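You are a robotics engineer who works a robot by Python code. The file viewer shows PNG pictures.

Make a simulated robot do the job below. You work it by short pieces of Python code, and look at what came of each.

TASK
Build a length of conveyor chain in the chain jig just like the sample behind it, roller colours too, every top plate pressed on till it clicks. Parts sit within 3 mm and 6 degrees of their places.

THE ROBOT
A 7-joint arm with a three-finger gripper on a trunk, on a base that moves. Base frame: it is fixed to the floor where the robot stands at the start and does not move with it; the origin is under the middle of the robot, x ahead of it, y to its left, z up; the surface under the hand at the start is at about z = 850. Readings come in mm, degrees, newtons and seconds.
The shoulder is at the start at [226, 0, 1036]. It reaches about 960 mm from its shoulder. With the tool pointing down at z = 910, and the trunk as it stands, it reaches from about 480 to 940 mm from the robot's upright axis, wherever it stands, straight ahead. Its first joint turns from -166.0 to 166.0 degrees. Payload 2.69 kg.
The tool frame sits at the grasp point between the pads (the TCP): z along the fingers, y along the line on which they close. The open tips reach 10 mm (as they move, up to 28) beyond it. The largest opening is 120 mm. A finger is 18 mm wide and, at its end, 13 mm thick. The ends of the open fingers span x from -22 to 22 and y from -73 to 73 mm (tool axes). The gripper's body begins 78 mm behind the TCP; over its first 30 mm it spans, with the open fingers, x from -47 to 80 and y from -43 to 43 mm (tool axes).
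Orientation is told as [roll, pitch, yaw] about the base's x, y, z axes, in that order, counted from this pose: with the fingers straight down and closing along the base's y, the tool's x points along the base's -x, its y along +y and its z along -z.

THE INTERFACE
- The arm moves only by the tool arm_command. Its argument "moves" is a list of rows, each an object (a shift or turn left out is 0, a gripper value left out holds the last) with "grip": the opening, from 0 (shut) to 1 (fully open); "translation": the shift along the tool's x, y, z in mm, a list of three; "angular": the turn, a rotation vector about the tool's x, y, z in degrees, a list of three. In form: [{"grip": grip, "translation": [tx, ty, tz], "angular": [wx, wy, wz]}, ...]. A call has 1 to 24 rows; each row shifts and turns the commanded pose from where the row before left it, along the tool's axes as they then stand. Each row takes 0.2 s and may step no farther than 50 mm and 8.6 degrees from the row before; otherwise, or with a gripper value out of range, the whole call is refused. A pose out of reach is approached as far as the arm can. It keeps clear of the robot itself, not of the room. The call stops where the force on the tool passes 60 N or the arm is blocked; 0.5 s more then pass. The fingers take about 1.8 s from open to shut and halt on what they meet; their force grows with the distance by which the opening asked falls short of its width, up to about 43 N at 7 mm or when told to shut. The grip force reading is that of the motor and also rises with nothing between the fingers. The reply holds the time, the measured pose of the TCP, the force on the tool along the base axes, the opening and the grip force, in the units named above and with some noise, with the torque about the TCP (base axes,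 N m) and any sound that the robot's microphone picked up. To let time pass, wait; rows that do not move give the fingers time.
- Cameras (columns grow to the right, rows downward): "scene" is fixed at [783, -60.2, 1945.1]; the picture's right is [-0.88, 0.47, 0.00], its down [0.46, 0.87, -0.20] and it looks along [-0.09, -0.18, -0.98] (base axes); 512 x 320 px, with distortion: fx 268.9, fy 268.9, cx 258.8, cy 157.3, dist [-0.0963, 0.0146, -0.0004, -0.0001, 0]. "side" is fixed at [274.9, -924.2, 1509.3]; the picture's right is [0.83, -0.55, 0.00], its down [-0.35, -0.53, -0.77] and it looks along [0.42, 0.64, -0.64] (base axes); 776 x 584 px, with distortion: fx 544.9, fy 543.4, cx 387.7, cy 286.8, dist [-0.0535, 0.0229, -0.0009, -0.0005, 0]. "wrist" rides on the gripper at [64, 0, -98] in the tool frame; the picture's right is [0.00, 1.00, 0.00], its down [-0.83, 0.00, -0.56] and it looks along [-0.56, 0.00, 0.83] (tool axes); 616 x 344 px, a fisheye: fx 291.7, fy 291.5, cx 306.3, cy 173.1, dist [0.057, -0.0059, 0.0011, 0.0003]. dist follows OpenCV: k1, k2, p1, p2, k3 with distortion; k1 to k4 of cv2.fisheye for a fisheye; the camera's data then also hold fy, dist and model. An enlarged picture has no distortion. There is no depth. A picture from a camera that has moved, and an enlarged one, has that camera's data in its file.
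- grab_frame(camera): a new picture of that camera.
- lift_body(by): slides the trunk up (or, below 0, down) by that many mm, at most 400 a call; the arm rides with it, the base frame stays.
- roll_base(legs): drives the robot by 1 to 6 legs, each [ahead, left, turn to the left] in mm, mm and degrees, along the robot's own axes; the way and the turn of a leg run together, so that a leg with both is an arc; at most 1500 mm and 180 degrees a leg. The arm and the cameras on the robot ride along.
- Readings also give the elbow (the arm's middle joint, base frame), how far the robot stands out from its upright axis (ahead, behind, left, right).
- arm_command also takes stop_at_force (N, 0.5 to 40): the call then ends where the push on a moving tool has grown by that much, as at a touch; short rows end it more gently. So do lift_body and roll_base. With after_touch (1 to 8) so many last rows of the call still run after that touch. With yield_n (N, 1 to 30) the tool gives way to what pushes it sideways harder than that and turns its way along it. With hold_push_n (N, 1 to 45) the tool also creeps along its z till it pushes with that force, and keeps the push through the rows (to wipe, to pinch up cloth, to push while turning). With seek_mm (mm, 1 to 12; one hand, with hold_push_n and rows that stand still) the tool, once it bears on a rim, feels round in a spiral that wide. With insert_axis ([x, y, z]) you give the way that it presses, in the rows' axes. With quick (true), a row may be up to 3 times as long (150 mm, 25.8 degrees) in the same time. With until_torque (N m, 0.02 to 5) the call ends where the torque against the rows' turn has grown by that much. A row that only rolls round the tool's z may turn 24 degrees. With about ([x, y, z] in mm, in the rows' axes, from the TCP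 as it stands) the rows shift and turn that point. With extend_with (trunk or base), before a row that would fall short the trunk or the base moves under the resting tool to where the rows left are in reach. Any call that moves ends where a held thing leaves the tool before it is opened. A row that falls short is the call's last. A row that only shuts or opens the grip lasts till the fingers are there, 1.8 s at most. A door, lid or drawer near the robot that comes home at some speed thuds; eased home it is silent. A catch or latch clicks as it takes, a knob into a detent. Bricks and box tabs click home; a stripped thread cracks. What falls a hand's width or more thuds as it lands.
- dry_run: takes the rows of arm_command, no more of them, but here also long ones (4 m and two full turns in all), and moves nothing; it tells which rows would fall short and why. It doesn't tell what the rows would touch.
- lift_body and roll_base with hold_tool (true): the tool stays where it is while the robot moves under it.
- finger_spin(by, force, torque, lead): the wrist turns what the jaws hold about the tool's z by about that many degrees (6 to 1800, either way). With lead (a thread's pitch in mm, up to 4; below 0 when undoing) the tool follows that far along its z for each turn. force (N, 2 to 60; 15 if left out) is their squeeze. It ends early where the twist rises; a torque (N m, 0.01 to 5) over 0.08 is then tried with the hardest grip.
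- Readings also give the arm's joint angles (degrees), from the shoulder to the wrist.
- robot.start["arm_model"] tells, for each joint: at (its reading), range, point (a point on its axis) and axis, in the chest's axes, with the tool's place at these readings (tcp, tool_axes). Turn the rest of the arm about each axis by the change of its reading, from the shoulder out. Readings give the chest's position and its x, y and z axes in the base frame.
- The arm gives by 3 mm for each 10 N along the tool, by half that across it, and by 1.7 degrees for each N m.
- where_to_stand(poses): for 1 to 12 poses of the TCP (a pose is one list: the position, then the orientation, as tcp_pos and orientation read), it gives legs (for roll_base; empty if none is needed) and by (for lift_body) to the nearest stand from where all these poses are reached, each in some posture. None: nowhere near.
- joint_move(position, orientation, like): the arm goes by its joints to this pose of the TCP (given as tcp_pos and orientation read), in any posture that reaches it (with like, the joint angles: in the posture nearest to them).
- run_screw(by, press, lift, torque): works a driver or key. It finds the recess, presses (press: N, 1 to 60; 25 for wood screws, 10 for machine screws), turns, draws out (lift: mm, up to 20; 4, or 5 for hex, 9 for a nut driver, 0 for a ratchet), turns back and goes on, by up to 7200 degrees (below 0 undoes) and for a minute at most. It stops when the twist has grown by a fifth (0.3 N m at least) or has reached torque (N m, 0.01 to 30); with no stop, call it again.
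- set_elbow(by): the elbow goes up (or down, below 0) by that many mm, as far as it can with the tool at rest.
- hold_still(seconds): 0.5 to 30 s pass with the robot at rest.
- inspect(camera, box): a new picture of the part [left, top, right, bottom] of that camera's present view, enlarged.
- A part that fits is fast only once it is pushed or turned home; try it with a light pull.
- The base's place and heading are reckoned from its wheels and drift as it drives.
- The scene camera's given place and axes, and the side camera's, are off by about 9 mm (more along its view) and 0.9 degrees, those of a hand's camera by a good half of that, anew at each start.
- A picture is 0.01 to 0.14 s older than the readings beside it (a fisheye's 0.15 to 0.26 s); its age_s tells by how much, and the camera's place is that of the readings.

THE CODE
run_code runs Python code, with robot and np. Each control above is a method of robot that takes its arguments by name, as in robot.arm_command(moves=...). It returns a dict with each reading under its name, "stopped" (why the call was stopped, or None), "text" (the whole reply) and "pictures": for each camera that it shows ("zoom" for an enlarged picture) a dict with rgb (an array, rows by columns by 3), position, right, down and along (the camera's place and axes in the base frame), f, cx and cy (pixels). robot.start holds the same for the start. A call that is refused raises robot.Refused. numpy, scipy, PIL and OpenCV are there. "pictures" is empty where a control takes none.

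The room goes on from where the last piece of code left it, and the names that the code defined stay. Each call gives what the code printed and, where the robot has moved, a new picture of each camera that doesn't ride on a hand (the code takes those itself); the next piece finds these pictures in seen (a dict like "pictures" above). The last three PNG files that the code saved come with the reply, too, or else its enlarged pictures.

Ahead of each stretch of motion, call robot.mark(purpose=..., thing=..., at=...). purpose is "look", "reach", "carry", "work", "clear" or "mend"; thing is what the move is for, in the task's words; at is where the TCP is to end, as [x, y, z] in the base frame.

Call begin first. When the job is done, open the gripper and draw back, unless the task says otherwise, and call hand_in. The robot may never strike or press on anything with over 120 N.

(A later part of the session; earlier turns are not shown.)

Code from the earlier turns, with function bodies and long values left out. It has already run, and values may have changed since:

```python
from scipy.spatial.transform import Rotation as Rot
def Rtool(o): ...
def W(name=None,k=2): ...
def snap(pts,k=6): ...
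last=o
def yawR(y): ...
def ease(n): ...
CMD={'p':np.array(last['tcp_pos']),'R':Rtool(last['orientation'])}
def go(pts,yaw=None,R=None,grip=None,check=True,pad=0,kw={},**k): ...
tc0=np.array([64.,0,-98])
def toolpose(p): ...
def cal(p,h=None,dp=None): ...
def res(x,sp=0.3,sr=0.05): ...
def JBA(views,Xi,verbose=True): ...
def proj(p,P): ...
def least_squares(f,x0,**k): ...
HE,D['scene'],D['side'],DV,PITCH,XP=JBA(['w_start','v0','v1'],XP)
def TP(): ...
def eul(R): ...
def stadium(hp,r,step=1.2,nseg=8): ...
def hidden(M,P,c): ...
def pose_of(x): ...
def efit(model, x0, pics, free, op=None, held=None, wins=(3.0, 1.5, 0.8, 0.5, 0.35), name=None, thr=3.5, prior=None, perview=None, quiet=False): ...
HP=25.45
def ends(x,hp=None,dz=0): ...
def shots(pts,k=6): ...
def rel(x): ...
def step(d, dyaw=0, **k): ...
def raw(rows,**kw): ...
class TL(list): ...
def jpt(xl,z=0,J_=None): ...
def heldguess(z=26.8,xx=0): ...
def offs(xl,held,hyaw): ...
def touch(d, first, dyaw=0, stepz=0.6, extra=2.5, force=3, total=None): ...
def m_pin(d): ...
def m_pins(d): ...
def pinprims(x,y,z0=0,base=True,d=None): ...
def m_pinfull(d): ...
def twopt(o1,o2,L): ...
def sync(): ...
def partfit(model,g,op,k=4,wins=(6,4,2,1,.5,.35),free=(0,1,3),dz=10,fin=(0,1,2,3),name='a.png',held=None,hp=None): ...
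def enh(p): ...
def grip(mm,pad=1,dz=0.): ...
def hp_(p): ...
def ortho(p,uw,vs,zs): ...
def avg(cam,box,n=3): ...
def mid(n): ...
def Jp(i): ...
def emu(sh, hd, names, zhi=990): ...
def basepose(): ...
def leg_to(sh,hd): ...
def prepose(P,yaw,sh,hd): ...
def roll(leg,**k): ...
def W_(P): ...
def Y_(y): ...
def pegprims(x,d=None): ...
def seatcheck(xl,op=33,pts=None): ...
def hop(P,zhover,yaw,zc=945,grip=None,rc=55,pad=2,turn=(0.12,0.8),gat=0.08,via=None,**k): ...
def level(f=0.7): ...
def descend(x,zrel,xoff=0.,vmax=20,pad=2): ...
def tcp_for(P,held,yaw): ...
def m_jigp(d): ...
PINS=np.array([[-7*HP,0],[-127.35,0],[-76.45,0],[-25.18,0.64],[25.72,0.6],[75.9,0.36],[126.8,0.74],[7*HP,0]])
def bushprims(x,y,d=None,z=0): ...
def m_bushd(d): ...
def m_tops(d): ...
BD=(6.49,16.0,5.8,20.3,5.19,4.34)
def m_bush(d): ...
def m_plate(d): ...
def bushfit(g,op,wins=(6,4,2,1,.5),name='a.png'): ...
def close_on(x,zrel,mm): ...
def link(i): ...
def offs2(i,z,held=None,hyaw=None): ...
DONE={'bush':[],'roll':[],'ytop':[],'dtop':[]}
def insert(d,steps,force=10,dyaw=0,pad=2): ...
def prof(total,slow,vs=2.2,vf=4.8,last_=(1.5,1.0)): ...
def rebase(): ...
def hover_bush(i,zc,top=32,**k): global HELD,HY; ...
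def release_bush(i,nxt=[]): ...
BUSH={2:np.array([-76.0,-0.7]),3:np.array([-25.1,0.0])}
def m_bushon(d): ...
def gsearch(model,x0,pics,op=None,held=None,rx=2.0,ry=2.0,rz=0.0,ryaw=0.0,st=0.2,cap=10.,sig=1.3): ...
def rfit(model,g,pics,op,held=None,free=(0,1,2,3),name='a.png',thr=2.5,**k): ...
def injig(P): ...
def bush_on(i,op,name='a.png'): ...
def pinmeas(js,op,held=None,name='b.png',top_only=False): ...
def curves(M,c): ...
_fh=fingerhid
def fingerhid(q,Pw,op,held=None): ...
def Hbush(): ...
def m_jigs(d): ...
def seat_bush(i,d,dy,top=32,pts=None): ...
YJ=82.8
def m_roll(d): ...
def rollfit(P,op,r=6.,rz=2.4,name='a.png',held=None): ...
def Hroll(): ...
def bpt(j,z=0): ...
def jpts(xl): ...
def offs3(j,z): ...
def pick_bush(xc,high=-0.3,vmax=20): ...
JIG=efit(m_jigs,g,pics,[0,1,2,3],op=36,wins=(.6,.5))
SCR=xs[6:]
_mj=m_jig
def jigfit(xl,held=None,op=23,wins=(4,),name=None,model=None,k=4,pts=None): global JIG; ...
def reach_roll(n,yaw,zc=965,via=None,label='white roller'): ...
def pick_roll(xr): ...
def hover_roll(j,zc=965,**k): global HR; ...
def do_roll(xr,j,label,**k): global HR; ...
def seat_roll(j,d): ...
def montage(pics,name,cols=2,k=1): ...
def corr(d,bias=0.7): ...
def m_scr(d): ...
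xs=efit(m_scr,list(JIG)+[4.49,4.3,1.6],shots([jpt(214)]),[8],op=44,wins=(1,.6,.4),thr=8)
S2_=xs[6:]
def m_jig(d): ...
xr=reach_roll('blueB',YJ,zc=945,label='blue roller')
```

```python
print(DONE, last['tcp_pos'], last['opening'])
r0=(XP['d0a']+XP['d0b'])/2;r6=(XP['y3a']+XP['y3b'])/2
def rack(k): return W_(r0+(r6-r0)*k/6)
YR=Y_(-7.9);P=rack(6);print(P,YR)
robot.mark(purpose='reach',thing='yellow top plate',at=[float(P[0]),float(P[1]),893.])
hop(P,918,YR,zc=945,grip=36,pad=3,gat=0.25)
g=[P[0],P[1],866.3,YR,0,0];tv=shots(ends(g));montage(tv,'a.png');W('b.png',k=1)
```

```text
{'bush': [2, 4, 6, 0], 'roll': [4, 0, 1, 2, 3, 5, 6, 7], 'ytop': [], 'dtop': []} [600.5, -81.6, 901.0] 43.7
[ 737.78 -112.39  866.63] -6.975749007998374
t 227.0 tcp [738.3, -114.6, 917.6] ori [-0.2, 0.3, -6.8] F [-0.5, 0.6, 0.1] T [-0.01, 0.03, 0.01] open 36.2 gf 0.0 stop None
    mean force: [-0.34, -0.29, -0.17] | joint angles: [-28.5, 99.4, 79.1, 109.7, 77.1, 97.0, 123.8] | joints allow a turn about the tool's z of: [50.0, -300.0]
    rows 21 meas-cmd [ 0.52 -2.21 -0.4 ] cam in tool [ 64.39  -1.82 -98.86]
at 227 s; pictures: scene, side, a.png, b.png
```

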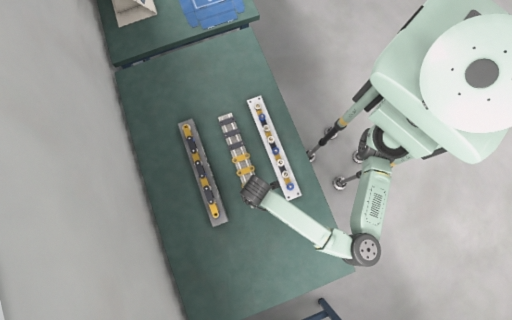

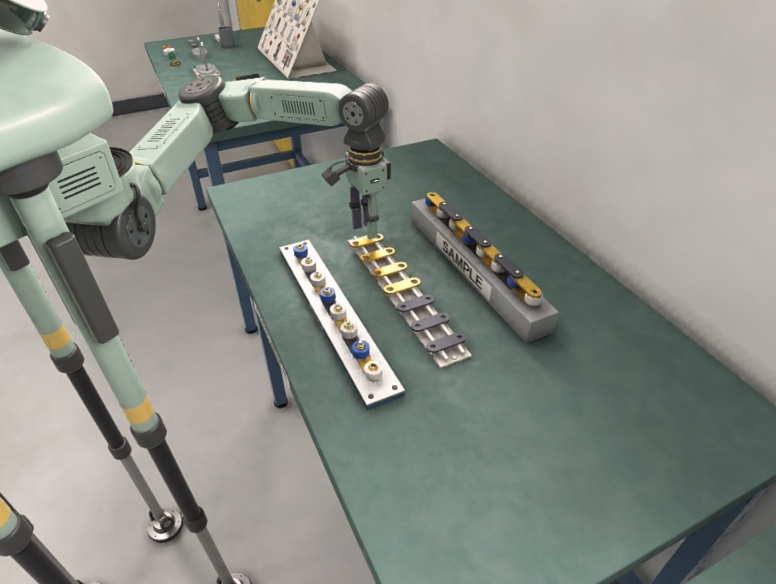

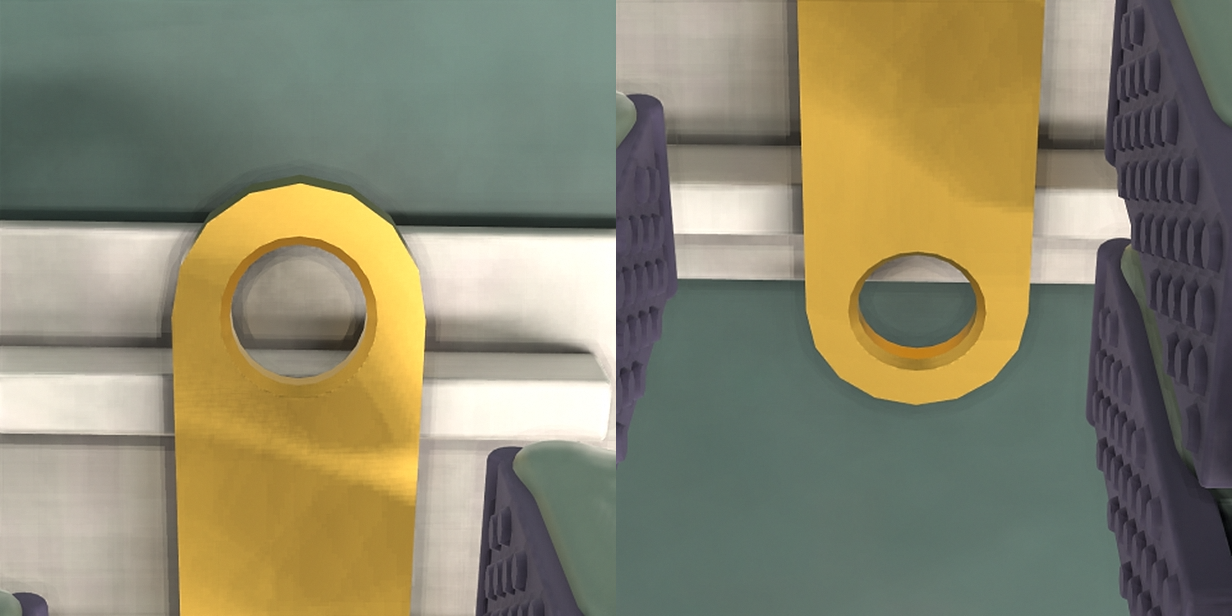

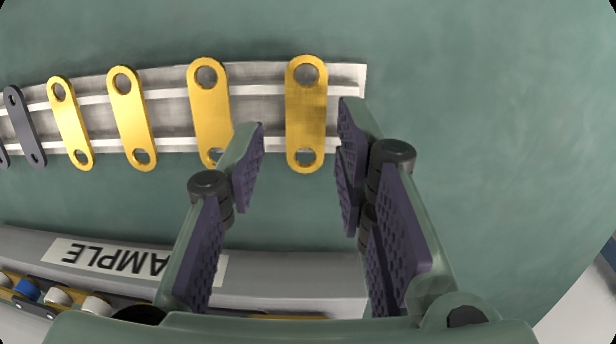

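```python
YD=(11.5,7.05,6.1,1.0)
def m_top(d):
    r,rc,rh,ch=d
    return [('pocket',0,HP,r,-4,0)]+[m for s_ in(-1,1) for m in [('circ',s_*HP,0,rc,0,'all'),('circ',s_*HP,0,rh,-ch,'near')]]
def m_ytop(d): return m_top(YD)
g0=gsearch(lambda d:[('pocket',0,HP,11.5,-4,0)],g,tv,36,rx=5,ry=5,rz=1.6,ryaw=1.0,st=0.3)
x=efit(lambda d:[('pocket',0,HP,11.5,-4,0)],g0,tv,[0,1,2,3],op=36,wins=(.5,.35,.25))
xt=efit(m_top,list(x)+list(YD),tv,[0,1,2,3,6,7,8,9],op=36,wins=(.4,.3,.25,.2),name='a.png',thr=2);print(rel(xt))
```

```text
fit [ 737.92 -113.25  866.1    -7.09    0.      0.  ] inl 122/122 med 0.15 
  fit [ 738.01 -113.26  865.88   -7.08    0.      0.     11.53    7.12    6.22    0.95] inl 226/228 med 0.13 
(array([-0.24,  2.63, 52.58]), np.float64(-0.5463593001642835))
at 227 s; pictures: a.png
```

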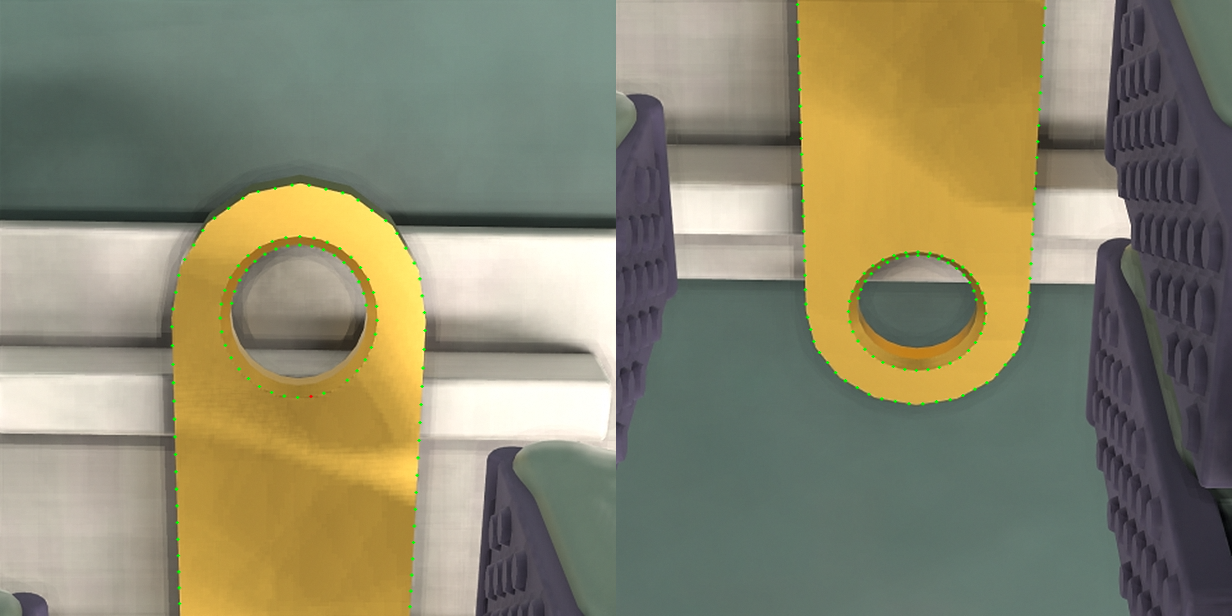

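```python
YD=(11.52,7.12,6.22,0.95)
def topfit(model,g,op,r=2.,rz=1.6,ryaw=1.0,name='c.png',held=None):
    pics=shots(ends(g));g=np.array(g[:6],float)
    if r>2.1: g=gsearch(model,g,pics,op,held,rx=r,ry=r,rz=rz,ryaw=ryaw,st=0.35,sig=2);r=0.6;rz=0.8;ryaw=0.5
    x=rfit(model,g,pics,op,held,rx=r,ry=r,rz=rz,ryaw=ryaw,st=0.2,name=name,thr=2);print('   rel',rel(x));assert efit.q>0.65;return x
def pick_top(model,xt,mm=16):
    descend(xt,27.0,xoff=0,vmax=14)
    xt=topfit(model,xt,36,r=3,name=None)
    xx,zz_=close_on(xt,27.0,mm)
    xh=topfit(model,heldguess(z=zz_,xx=xx),23,r=1.6,ryaw=0.5,name='b.png')
    assert 21<last['opening']<24 and rel(xh)[0][2]<29
    return rel(xh)
CMD['R']=Rtool([-0.05,0.15,eul(CMD['R'])[2]])
HELD,HY=pick_top(m_ytop,xt[:6])
```

```text
t 228.1 tcp [736.6, -109.4, 892.8] ori [0.2, -0.4, -7.4] F [-0.2, 0.2, -0.4] T [-0.01, -0.02, -0.03] open 36.2 gf 0.0 stop None
    mean force: [0.23, 0.01, 0.15] | joint angles: [-29.5, 97.6, 81.5, 111.7, 80.2, 95.0, 124.1] | joints allow a turn about the tool's z of: [50.0, -300.0]
    rows 5 meas-cmd [-1.43  0.42  0.38] cam in tool [ 62.08  -1.66 -98.44]
  fit [ 739.35 -112.05  866.72   -6.97    0.      0.  ] inl 212/218 med 0.32 
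   rel (array([-0.99, -1.16, 26.52]), np.float64(0.004178993544883269))
t 229.7 tcp [736.6, -109.3, 892.8] ori [0.1, -0.3, -7.2] F [-0.1, 0.0, 0.2] T [-0.01, -0.02, 0.0] open 23.5 gf 41.3 stop None
    mean force: [-0.05, 0.21, 0.26] | joint angles: [-29.5, 97.6, 81.5, 111.7, 80.1, 95.0, 124.1] | joints allow a turn about the tool's z of: [50.0, -300.0]
  fit [ 739.54 -111.15  866.51   -7.19    0.      0.  ] inl 162/168 med 0.13 
   rel (array([-1.08, -0.25, 26.73]), np.float64(-0.2221404906044171))
at 230 s; pictures: scene, side, b.png
```

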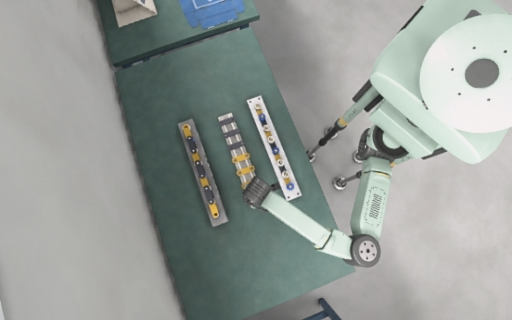

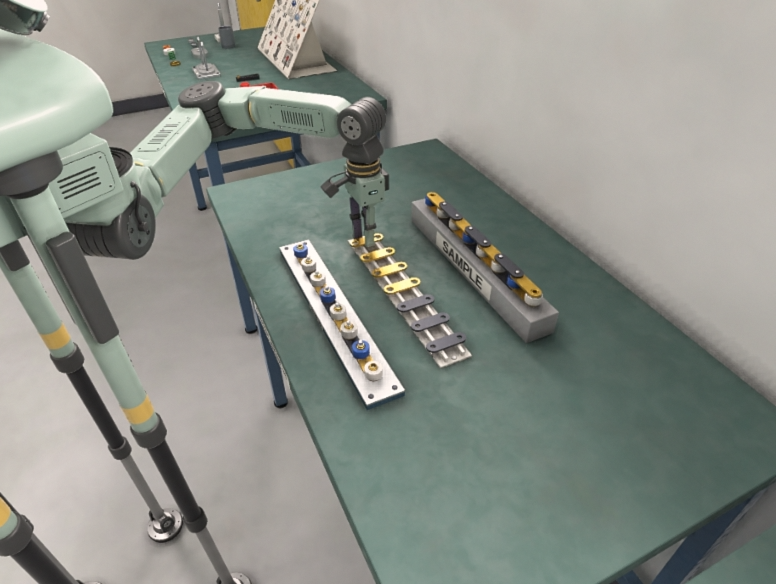

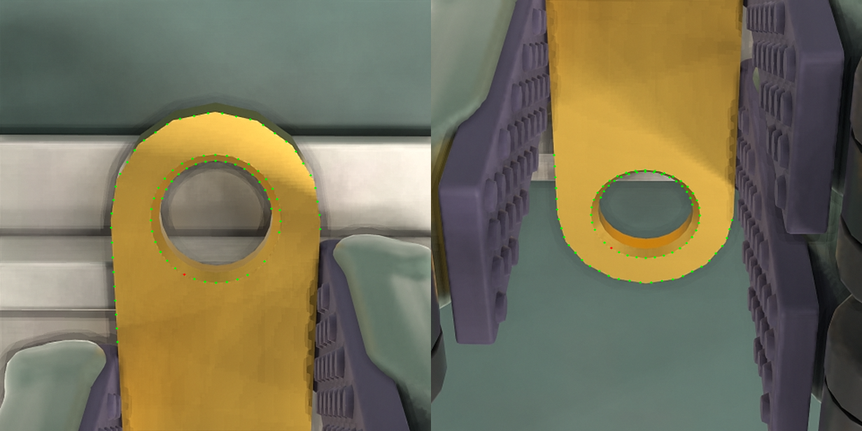

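```python
_fh2=fingerhid
def fingerhid(q,Pw,op,held=None):
    if not isinstance(held,dict): return _fh2(q,Pw,op,held)
    h=_fh(q,Pw,op,None);P=(Pw-q['t'])@q['R'];c=tc0+HE[:3];H=held['at']
    for dz,rr in((0,held['rh']+0.8),(1,held['rh']),(3,held['rh']),(4.2,held['rh']+0.8)):
        z=H[2]+dz;s=(z-P[:,2])/(c[2]-P[:,2]);Q=P+(c-P)*s[:,None];x,y=Q[:,0]-H[0],Q[:,1]-H[1]
        h|=(s>0)&(np.hypot(np.maximum(abs(x)-HP,0),y)<12.0)&(np.hypot(abs(x)-HP,y)>rr-0.25)
    return h
def Htop(rh=6.2): return {'at':HELD,'rh':rh}
ROLL={0:[-177.6,-0.7],1:[-127.3,-0.9],2:[-75.9,-1.4],3:[-25.5,-1.4],4:[25.8,-0.7],5:[76.5,-0.9],6:[126.9,0.1],7:[177.6,0.1]}
def m_jigs(d):
    M=m_jig(d)
    for i in range(8): M.append(('solid',PINS[i][0],PINS[i][1],4.4,0,33 if 0<i<7 else 21))
    for i in DONE['bush']:
        M.append(('slab',(2*i-6)*HP,HP,12.9,-0.5,4.5))
        for j in(i,i+1): M.append(('solid',PINS[j][0],PINS[j][1],7.0,0,24.5))
    for j in DONE['roll']:
        M.append(('solid',ROLL[j][0],ROLL[j][1],15.3,3.5,17.5))
        M.append(('circ',ROLL[j][0],ROLL[j][1],14.37,18.5,'far'))
    for i in DONE['ytop']: M.append(('slab',(2*i-6)*HP,HP,12.9,19.5,26))
    for i in DONE['dtop']: M.append(('slab',(2*i-6)*HP,HP,12.9,24,31))
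    return M
def blink(i):
    a_,b_=BUSH[i],BUSH[i+1];t,R=pose_of(JIG);m=(a_+b_)/2
    return t+R@[m[0],m[1],0],JIG[3]+np.degrees(np.arctan2(b_[1]-a_[1],b_[0]-a_[0]))
def offs4(P,y,z):
    t,R=TP();d=P+[0,0,z]-(t+R@(HELD+[0,0,4.2]));dy=(y-(eul(R)[2]+HY)+90)%180-90
    print('   target - held (jig axes)',pose_of(JIG)[1].T@d,'dyaw %.2f'%dy);return d,dy
def hover_top(i,model,lk,rh,zc=950,zb=36.5):
    global HELD,HY
    P,y=lk(i);T=tcp_for(P+[0,0,zb],HELD+[0,0,4.2],y-HY)
    hop(T,T[2],y-HY,zc=zc,pad=3)
    jigfit((2*i-6)*HP,held=Htop(rh),op=23,wins=(4,))
    g=heldguess(z=HELD[2],xx=HELD[0]);g[3]+=HY
    xh=topfit(model,g,23,r=0.6,rz=0.8,ryaw=0,name='b.png');print('   moved in hand',rel(xh)[0]-HELD)
BUSH[6]=np.array([127.0,0.0]);BUSH[7]=np.array([177.9,0.0])
robot.mark(purpose='carry',thing='yellow top plate',at=[float(v) for v in blink(6)[0]+[0,0,51.3]])
hover_top(6,m_ytop,blink,6.2);d,dy=offs4(*blink(6),24.6)
```

```text
t 234.0 tcp [598.9, -109.6, 929.5] ori [0.1, 0.2, 83.3] F [-0.4, 0.7, -0.6] T [-0.01, -0.04, -0.02] open 23.5 gf 41.9 stop None
    mean force: [-0.29, -0.23, -0.6] | joint angles: [-42.8, 109.3, 73.8, 134.8, 65.0, 87.2, 22.5] | joints allow a turn about the tool's z of: [160.0, -200.0]
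    rows 21 meas-cmd [ 1.93 -0.98  0.06] cam in tool [ 64.56  -0.83 -97.38]
  fit [ 579.77 -258.13  862.03   82.91    0.      0.  ] inl 133/132 med 0.20 
  fit [ 599.92 -109.05  901.63   83.31    0.      0.  ] inl 163/168 med 0.30 
   rel (array([-1.27, -0.27, 27.27]), np.float64(-0.21212920848924455))
   moved in hand [-0.19 -0.02  0.54]
   target - held (jig axes) [  2.23   1.57 -11.34] dyaw -0.39
at 234 s; pictures: scene, side, a.png, b.png
```

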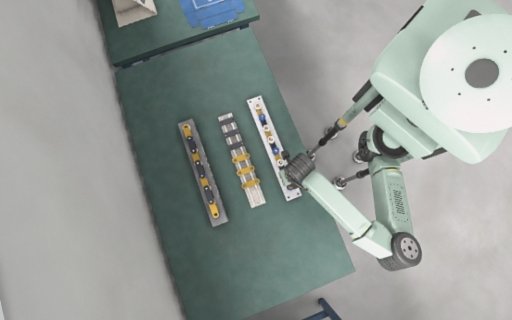

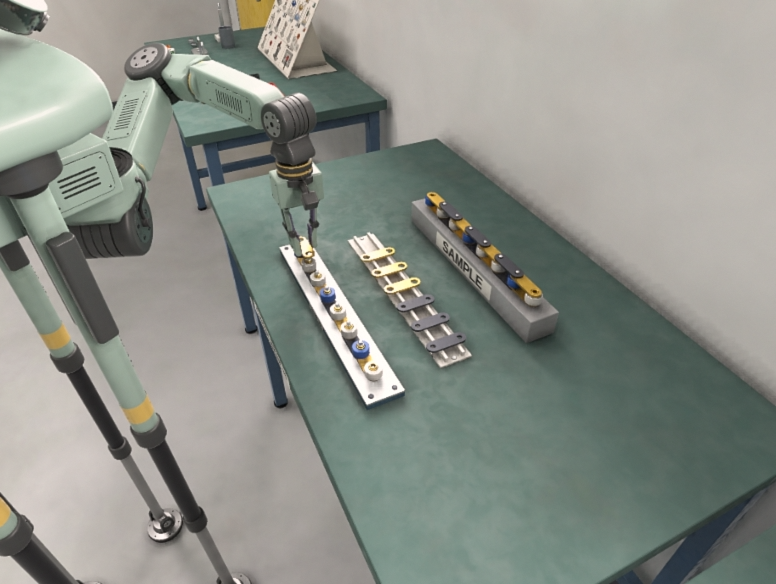

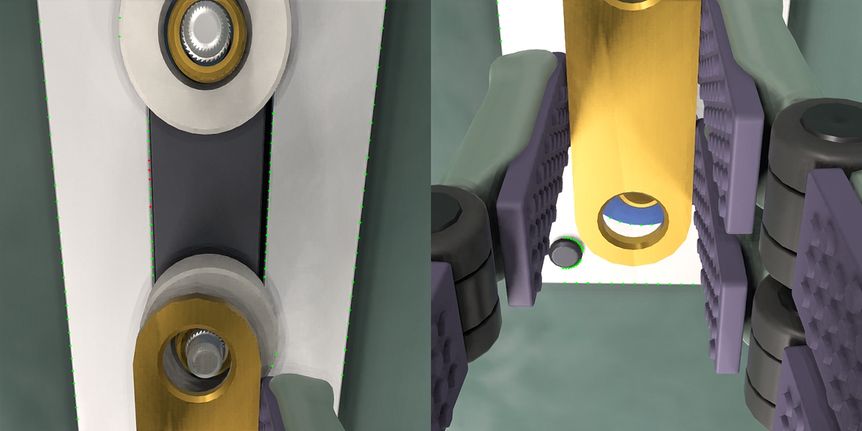

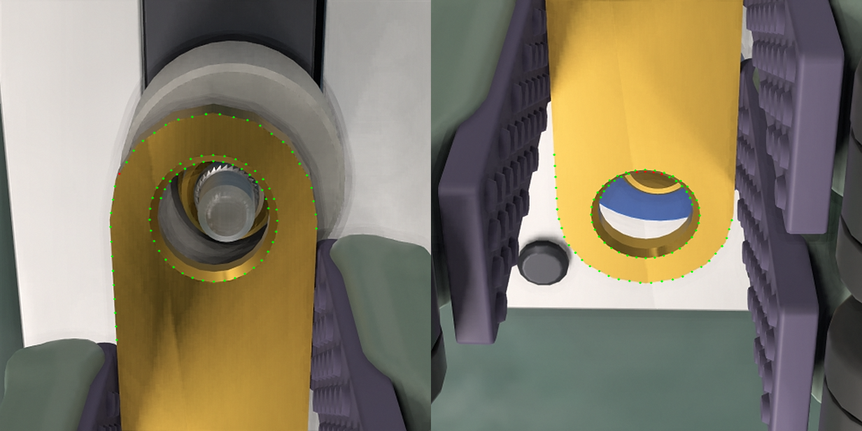

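```python
def approach(d,dy,above,bias=0.3):
    c=corr(d,bias);p0=CMD['p'];dz=d[2]+above
    go([p0+[c[0],c[1],0.3*dz],p0+[c[0],c[1],dz]],R=Rot.from_euler('z',0.7*dy,degrees=True).as_matrix()@CMD['R'],vmax=5,rc=3,pad=3)
def ringfit(i,held,op=23,name='b.png',r=1.6):
    P,y=blink(i)
    def mdl(d):
        M=[]
        for s_,j in((-1,i),(1,i+1)):
            M+=[('circ',s_*HP,0,BD[4],24.6,'all'),('circ',s_*HP,0,BD[5],24.6,'all')]
            if 0<j<7: M.append(('solid',s_*HP,0,3.9,20,32.3))
        return M
    g=[P[0],P[1],P[2],y,0,0];x=rfit(mdl,g,shots(ends(g,dz=25)),op,held,free=(0,1,3),rx=r,ry=r,ryaw=1.5,st=0.12,name=name,thr=2)
    e=sorted([injig(q) for q in ends(x)],key=lambda q:q[0]);print('   bushes',e,'were',BUSH[i],BUSH[i+1]);return x
approach(d,dy,1.2)
jigfit(6*HP,held=Htop(),op=23,wins=(2,));d,dy=offs4(*blink(6),24.6)
x=ringfit(6,Htop());d,dy=offs4(x[:3],x[3],24.6)
```

```text
t 235.5 tcp [597.7, -107.5, 920.4] ori [0.1, 0.2, 83.3] F [0.1, -0.4, -0.3] T [0.0, 0.01, -0.02] open 23.5 gf 41.1 stop None
    mean force: [-0.31, -0.04, 0.0] | joint angles: [-43.2, 108.7, 74.9, 135.6, 66.2, 86.6, 22.5] | joints allow a turn about the tool's z of: [150.0, -200.0]
    rows 7 meas-cmd [ 1.28 -0.57  1.1 ] cam in tool [ 64.21   0.52 -96.38]
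  fit [ 578.2  -258.39  860.36   82.86    0.      0.  ] inl 123/119 med 0.21 
   target - held (jig axes) [-0.37  0.17 -2.86] dyaw -0.36
  fit [ 597.18 -107.4   860.35   83.1     0.      0.  ] inl 51/54 med 0.18 
   bushes [array([126.72,  -0.16,  -0.  ]), array([177.62,   0.05,   0.  ])] were [127.   0.] [177.9   0. ]
   target - held (jig axes) [-0.65  0.11 -2.86] dyaw -0.12
at 236 s; pictures: scene, side, a.png, b.png
```

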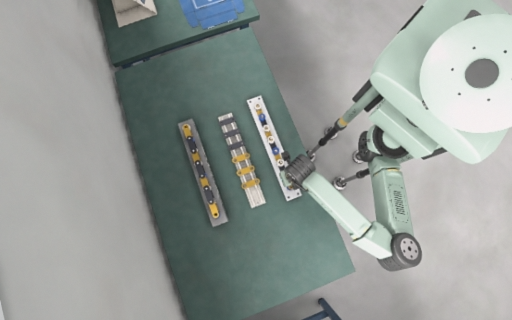

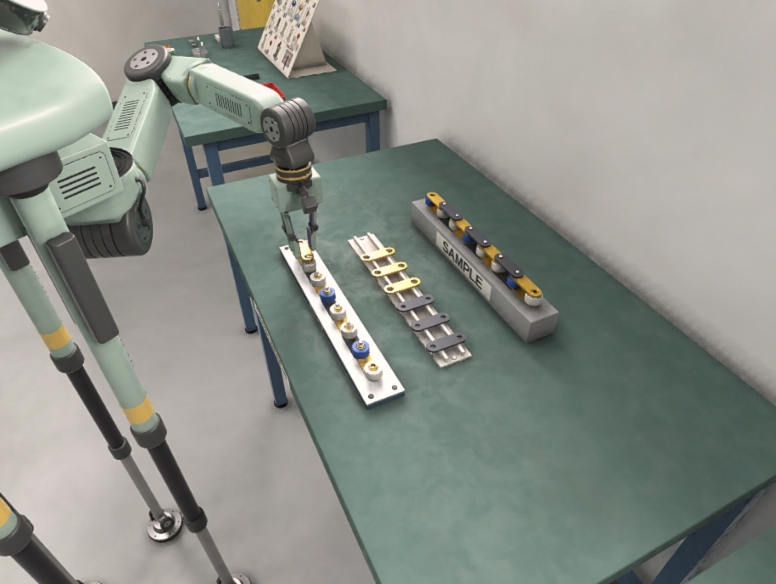

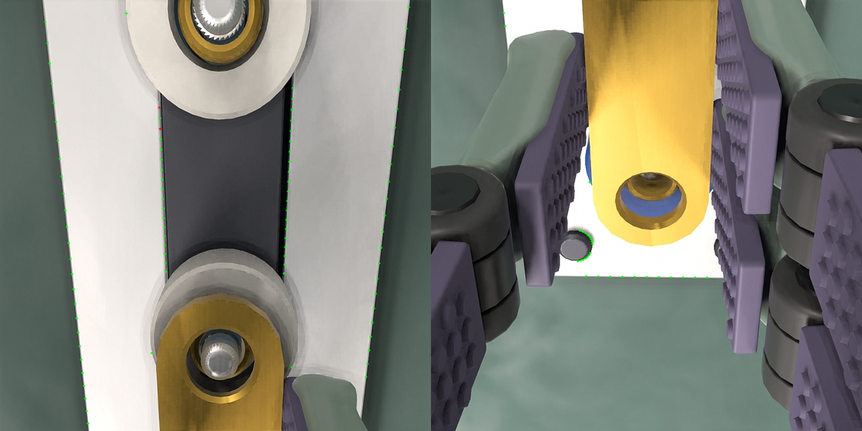

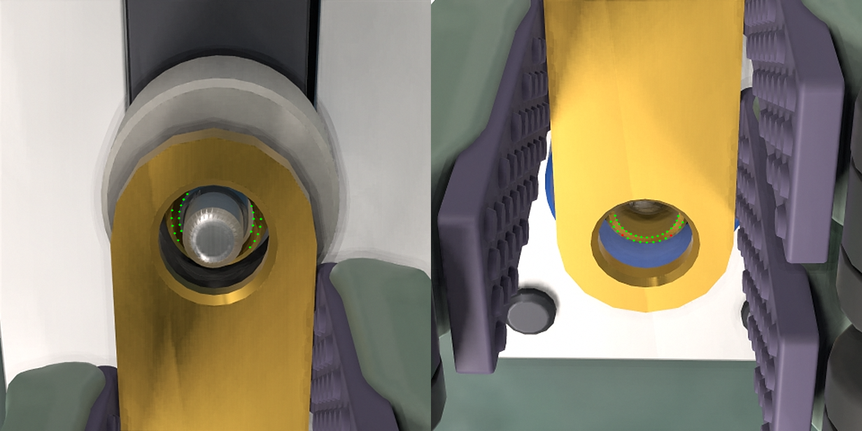

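```python
robot.mark(purpose='work',thing='yellow top plate',at=[float(v) for v in CMD['p']+[0,0,-7.2]])
o=insert(d*0.8,[1.5,1.5]+[1.0]*14,force=25,pad=0);print(o['text'])
def topstate(i,model,op=23,held=True,name='b.png',zs=None):
    jigfit((2*i-6)*HP,held=Htop() if held else None,op=op,wins=(2,))
    if held: g=heldguess(z=HELD[2],xx=HELD[0]);g[3]+=HY
    else: P,y=blink(i);g=[P[0],P[1],P[2]+zs,y,0,0]
    pics=shots(ends(g));x=rfit(model,g,pics,op,rx=1.4,ry=1.4,rz=2.8,ryaw=0.5,name=name,thr=2)
    x6=efit(model,x,pics,[0,1,2,3,5],op=op,wins=(.3,.25),thr=2,quiet=True)
    print('   top face over jig',injig(x),'ends',[injig(e) for e in ends(x6)],'in hand',rel(x)[0]);return x
x=topstate(6,m_ytop)
```

```text
t 239.4 tcp [597.1, -107.2, 913.1] ori [0.0, -0.3, 83.3] F [1.7, 1.8, 1.1] T [0.08, 0.0, 0.01] open 23.5 gf 42.0 stop stopped in row 16: the force on the tool changed by as much as was asked; the commanded pose now lies on the row's line, as far along as the tool got
    joint angles: [-42.7, 108.8, 76.0, 136.1, 67.3, 86.0, 21.9] | joints allow a turn about the tool's z of: [160.0, -200.0] | heard: snap | stopped in row 16: the force on the tool changed by as much as was asked; the commanded pose now lies on the row's line, as far along as the tool got
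time: 239.4
tcp_pos: [597.1, -107.2, 913.1]
orientation: [0.0, -0.3, 83.3]
ft_force: [1.7, 1.8, 1.1]
wrist_torque: [0.08, 0.0, 0.01]
opening: 23.5
grasp_force: 42.0
joint angles: [-42.7, 108.8, 76.0, 136.1, 67.3, 86.0, 21.9]
elbow: [472.2, 231.8, 1161.4]
joints allow a turn about the tool's z of: [160.0, -200.0]
trunk travel left (down, up): [-614.0, -1.0]
robot x, y, heading: [73.7, -130.3, 19.6]
stands out: [578.0, 306.0, 306.0, 306.0]
chest position: [191.6, -88.8, 1037.0]
chest axes: [[0.9399, 0.3416, 0.0], [-0.3416, 0.9399, -0.0001], [-0.0001, 0.0001, 1.0]]
heard: snap
stopped in row 16: the force on the tool changed by as much as was asked; the commanded pose now lies on the row's line, as far along as the tool got
  fit [ 579.12 -257.66  860.27   82.89   -0.     -0.  ] inl 118/119 med 0.16 
  fit [ 598.01 -107.18  885.37   83.29    0.      0.  ] inl 159/168 med 0.19 
   top face over jig [151.66  -0.11  25.09] ends [array([126.27,  -0.3 ,  24.9 ]), array([177.16,   0.06,  25.02])] in hand [-1.05 -0.26 26.63]
at 239 s; pictures: scene, side, a.png, b.png
```

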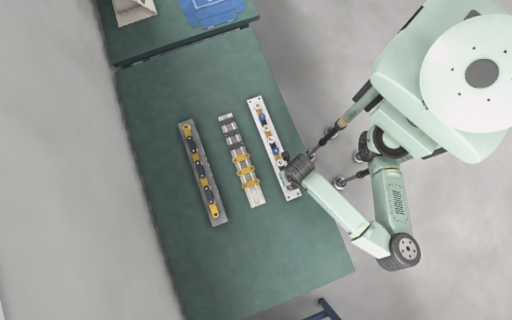

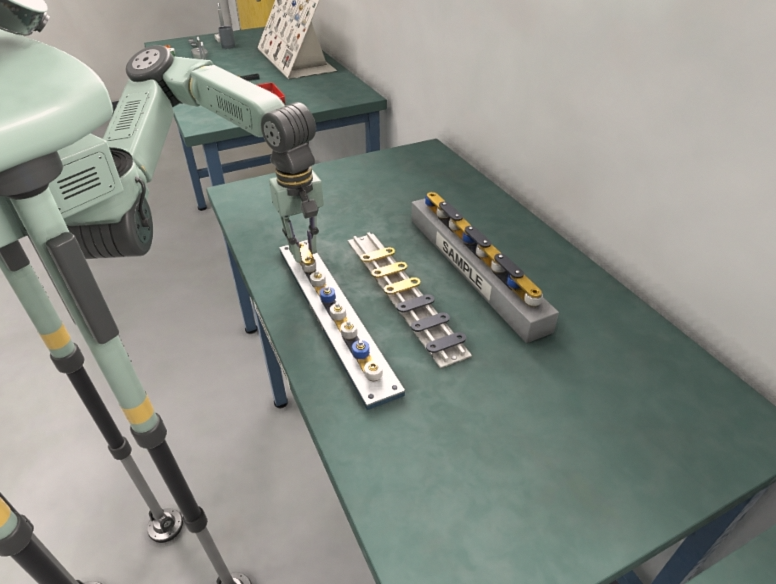

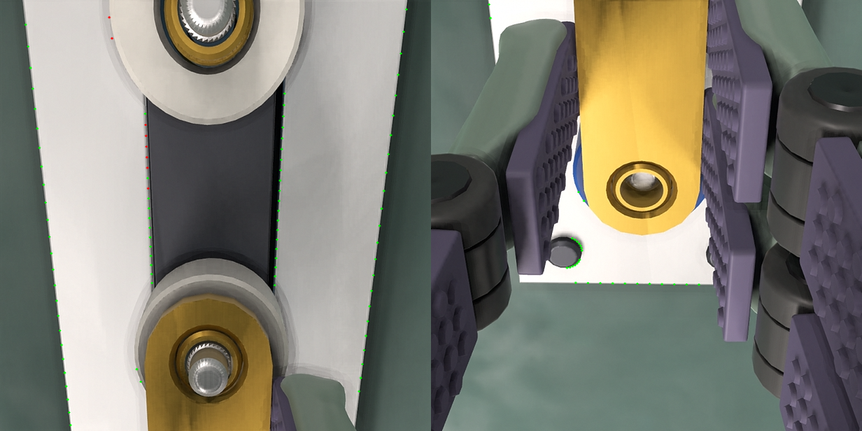

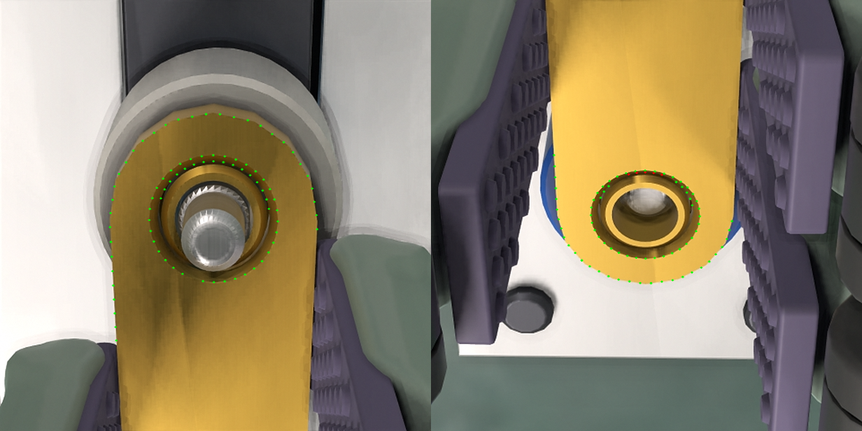

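```python
def pullcheck(i,model,up=3.0):
    o=raw([{'translation':[0,0,-up/2]},{'translation':[0,0,-up/2]}]+[{'translation':[0,0,0]}]*3,stop_at_force=8)
    return topstate(i,model)
x=pullcheck(6,m_ytop)
def ringz(i,x):
    mdl=lambda d:[m for s_,j in((-1,i),(1,i+1)) for m in [('circ',s_*HP,0,BD[4],0,'all'),('circ',s_*HP,0,BD[5],0,'all')]+([('solid',s_*HP,0,3.9,-3,7.7)] if 0<j<7 else [])]
    pics=shots(ends(x));r_=rfit(mdl,x[:6],pics,23,free=(0,1,2),rx=0.6,ry=.4,rz=3.2,st=0.15,name='c.png',thr=2);print('   bush tops below the plate face by %.2f'%(x[2]-r_[2]))
ringz(6,x)
```

```text
t 240.6 tcp [598.1, -107.7, 914.4] ori [0.1, -0.3, 83.3] F [0.6, 2.9, -2.8] T [0.04, -0.01, -0.01] open 23.5 gf 41.6 stop None
    mean force: [-0.35, 2.68, -2.26] | joint angles: [-42.7, 108.9, 75.7, 135.9, 66.9, 86.3, 21.9] | joints allow a turn about the tool's z of: [160.0, -200.0]
  fit [ 578.25 -258.64  861.08   82.88    0.      0.  ] inl 117/117 med 0.21 
  fit [ 597.21 -107.93  888.14   83.33    0.      0.  ] inl 160/168 med 0.21 
   top face over jig [151.9   -0.12  27.06] ends [array([126.52,  -0.33,  26.79]), array([177.42,   0.08,  26.97])] in hand [-1.04 -0.25 26.6 ]
  fit [ 597.2  -107.95  888.1    83.33    0.      0.  ] inl 119/121 med 0.26 
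   bush tops below the plate face by 0.04
at 241 s; pictures: scene, side, a.png, b.png, c.png
```

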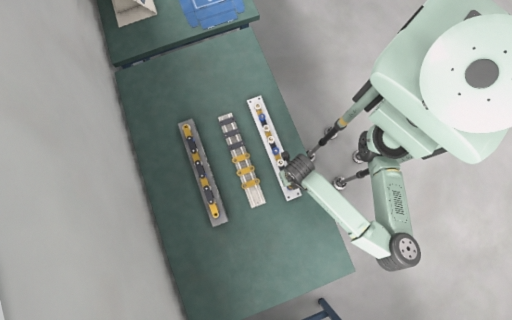

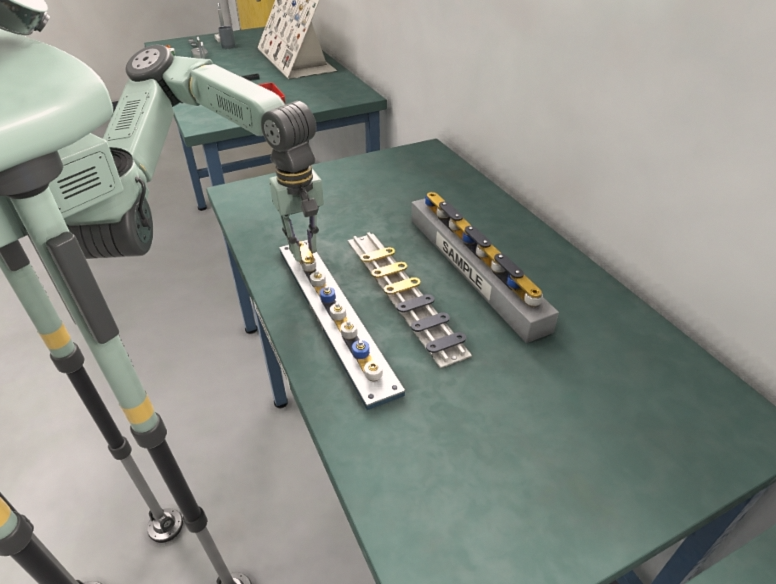

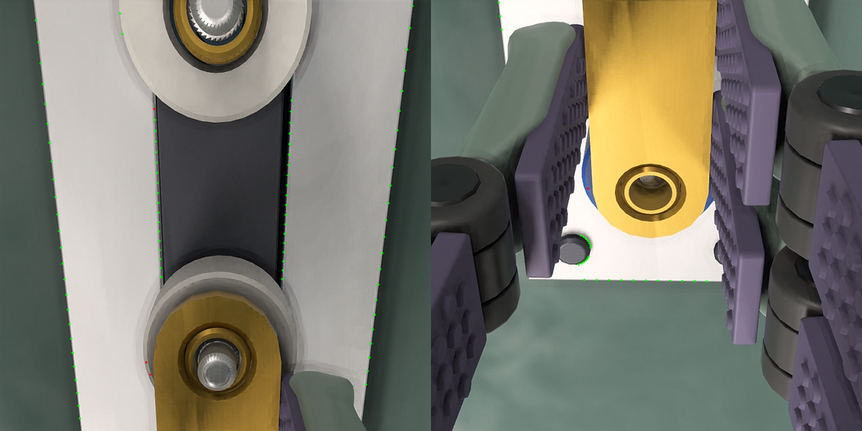

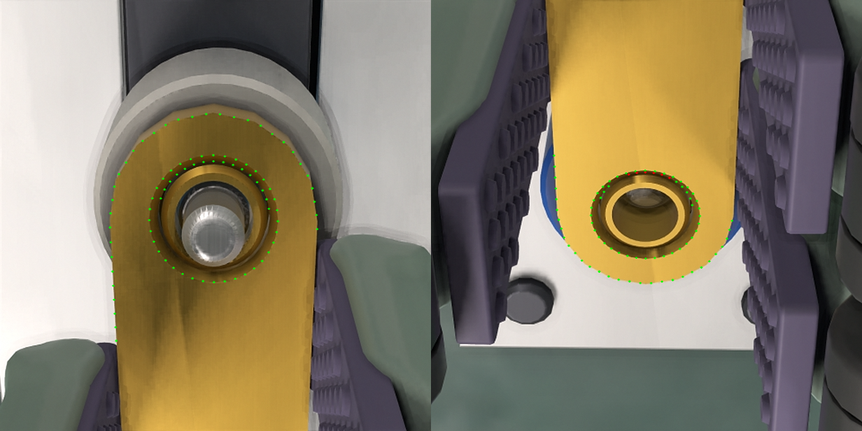

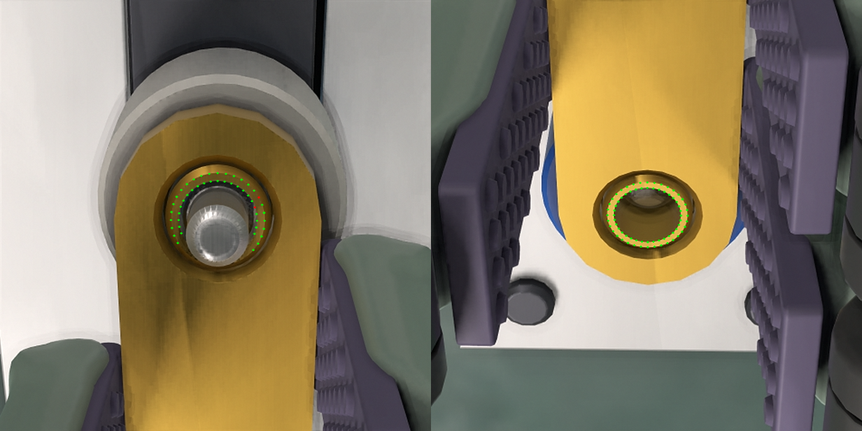

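```python
def setdown(i,model,key,zs,dn=3.0):
    raw([{'translation':[0,0,dn/2]},{'translation':[0,0,dn/2]},{'translation':[0,0,0]}])
    robot.mark(purpose='clear',thing='top plate',at=[float(v) for v in CMD['p']])
    grip(36,pad=1);DONE[key].append(i)
    return topstate(i,model,op=36,held=False,zs=zs,name='c.png')
def reach_top(k,model,label,zc=948):
    P=rack(k);robot.mark(purpose='reach',thing=label,at=[float(P[0]),float(P[1]),893.])
    hop(P,916,YR,zc=zc,grip=36,pad=3)
    return topfit(model,[P[0],P[1],866.3,YR,0,0],36,r=5.5,name='b.png')
x=setdown(6,m_ytop,'ytop',24.8)
assert injig(x)[2]<25.6
xt=reach_top(5,m_ytop,'yellow top plate')
HELD,HY=pick_top(m_ytop,xt)
robot.mark(purpose='carry',thing='yellow top plate',at=[float(v) for v in blink(4)[0]+[0,0,51.3]])
hover_top(4,m_ytop,blink,6.2);d,dy=offs4(*blink(4),24.6)
```

```text
t 241.5 tcp [596.5, -107.4, 912.5] ori [0.0, -0.2, 83.2] F [1.8, 1.0, 0.4] T [0.03, -0.05, -0.05] open 23.5 gf 41.4 stop None
    joint angles: [-42.9, 108.7, 75.9, 136.2, 67.3, 86.0, 22.0] | joints allow a turn about the tool's z of: [150.0, -200.0]
t 242.8 tcp [596.1, -107.5, 911.6] ori [0.0, -0.2, 83.2] F [0.3, 0.2, 0.3] T [-0.01, 0.0, -0.01] open 36.3 gf 0.0 stop None
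    mean force: [0.22, 0.0, 0.2] | joint angles: [-42.9, 108.6, 76.1, 136.3, 67.5, 85.9, 21.9] | joints allow a turn about the tool's z of: [150.0, -200.0]
  fit [ 578.56 -257.32  861.17   82.97    0.      0.  ] inl 173/176 med 0.25 
  fit [ 596.84 -106.03  886.03   83.22    0.      0.  ] inl 210/218 med 0.16 
   top face over jig [152.39   0.38  24.87] ends [array([126.95,   0.27,  24.84]), array([177.85,   0.49,  24.86])] in hand [-1.05 -0.29 26.73]
t 247.1 tcp [730.9, -167.4, 914.5] ori [-0.2, 0.0, -7.0] F [-0.7, -1.1, 0.5] T [0.01, 0.03, 0.01] open 36.3 gf 0.1 stop None
    mean force: [0.19, -0.11, -0.17] | joint angles: [-22.0, 100.2, 80.2, 109.7, 76.9, 95.4, 117.9] | joints allow a turn about the tool's z of: [50.0, -300.0]
    rows 21 meas-cmd [ 0.03 -1.73 -1.5 ] cam in tool [ 64.86   0.25 -99.5 ]
  fit [ 731.66 -166.68  867.18   -7.02    0.      0.  ] inl 221/224 med 0.13 
   rel (array([-1.69,  0.89, 48.75]), np.float64(-0.15951535613561418))
t 248.1 tcp [732.3, -168.3, 892.8] ori [-0.2, 0.0, -7.0] F [0.2, -0.6, 0.6] T [-0.02, 0.02, -0.01] open 36.3 gf 0.0 stop None
    mean force: [0.09, -0.41, -0.27] | joint angles: [-22.0, 98.7, 82.4, 110.3, 79.0, 93.9, 117.8] | joints allow a turn about the tool's z of: [50.0, -300.0]
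    rows 4 meas-cmd [-0.27 -3.04 -1.45] cam in tool [ 64.07   0.45 -98.2 ]
  fit [ 732.91 -167.8   866.13   -7.04    0.      0.  ] inl 215/217 med 0.23 
   rel (array([-0.46,  0.21, 26.95]), np.float64(-0.1475880841940409))
t 249.7 tcp [732.4, -168.3, 892.8] ori [-0.2, 0.1, -7.7] F [-0.2, -0.2, -0.6] T [0.01, 0.02, -0.02] open 23.4 gf 41.1 stop None
    mean force: [-0.09, 0.11, 0.21] | joint angles: [-22.0, 98.7, 82.4, 110.3, 79.0, 93.9, 118.3] | joints allow a turn about the tool's z of: [50.0, -300.0]
  fit [ 731.17 -167.69  866.53   -7.43    0.      0.  ] inl 167/169 med 0.19 
   rel (array([ 0.45, -0.25, 26.88]), np.float64(-0.16173248483210045))
t 254.0 tcp [585.1, -206.7, 928.2] ori [0.1, 0.4, 82.7] F [-0.3, 0.0, -0.9] T [-0.04, 0.0, -0.01] open 23.4 gf 41.2 stop None
    mean force: [-0.16, 0.05, -0.39] | joint angles: [-23.9, 109.2, 75.4, 131.9, 66.1, 87.4, 7.5] | joints allow a turn about the tool's z of: [170.0, -180.0]
    rows 21 meas-cmd [-0.29 -0.68 -0.55] cam in tool [ 64.84  -0.29 -97.55]
  fit [ 579.47 -257.92  861.98   83.03   -0.     -0.05] inl 209/212 med 0.26 
  fit [ 585.19 -207.72  900.86   82.71    0.      0.  ] inl 160/169 med 0.19 
   rel (array([ 0.38, -0.24, 27.1 ]), np.float64(-0.22749950645973627))
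   moved in hand [-0.08  0.01  0.22]
   target - held (jig axes) [  0.86  -1.15 -10.26] dyaw 0.03
at 254 s; pictures: scene, side, c.png, a.png, b.png
```

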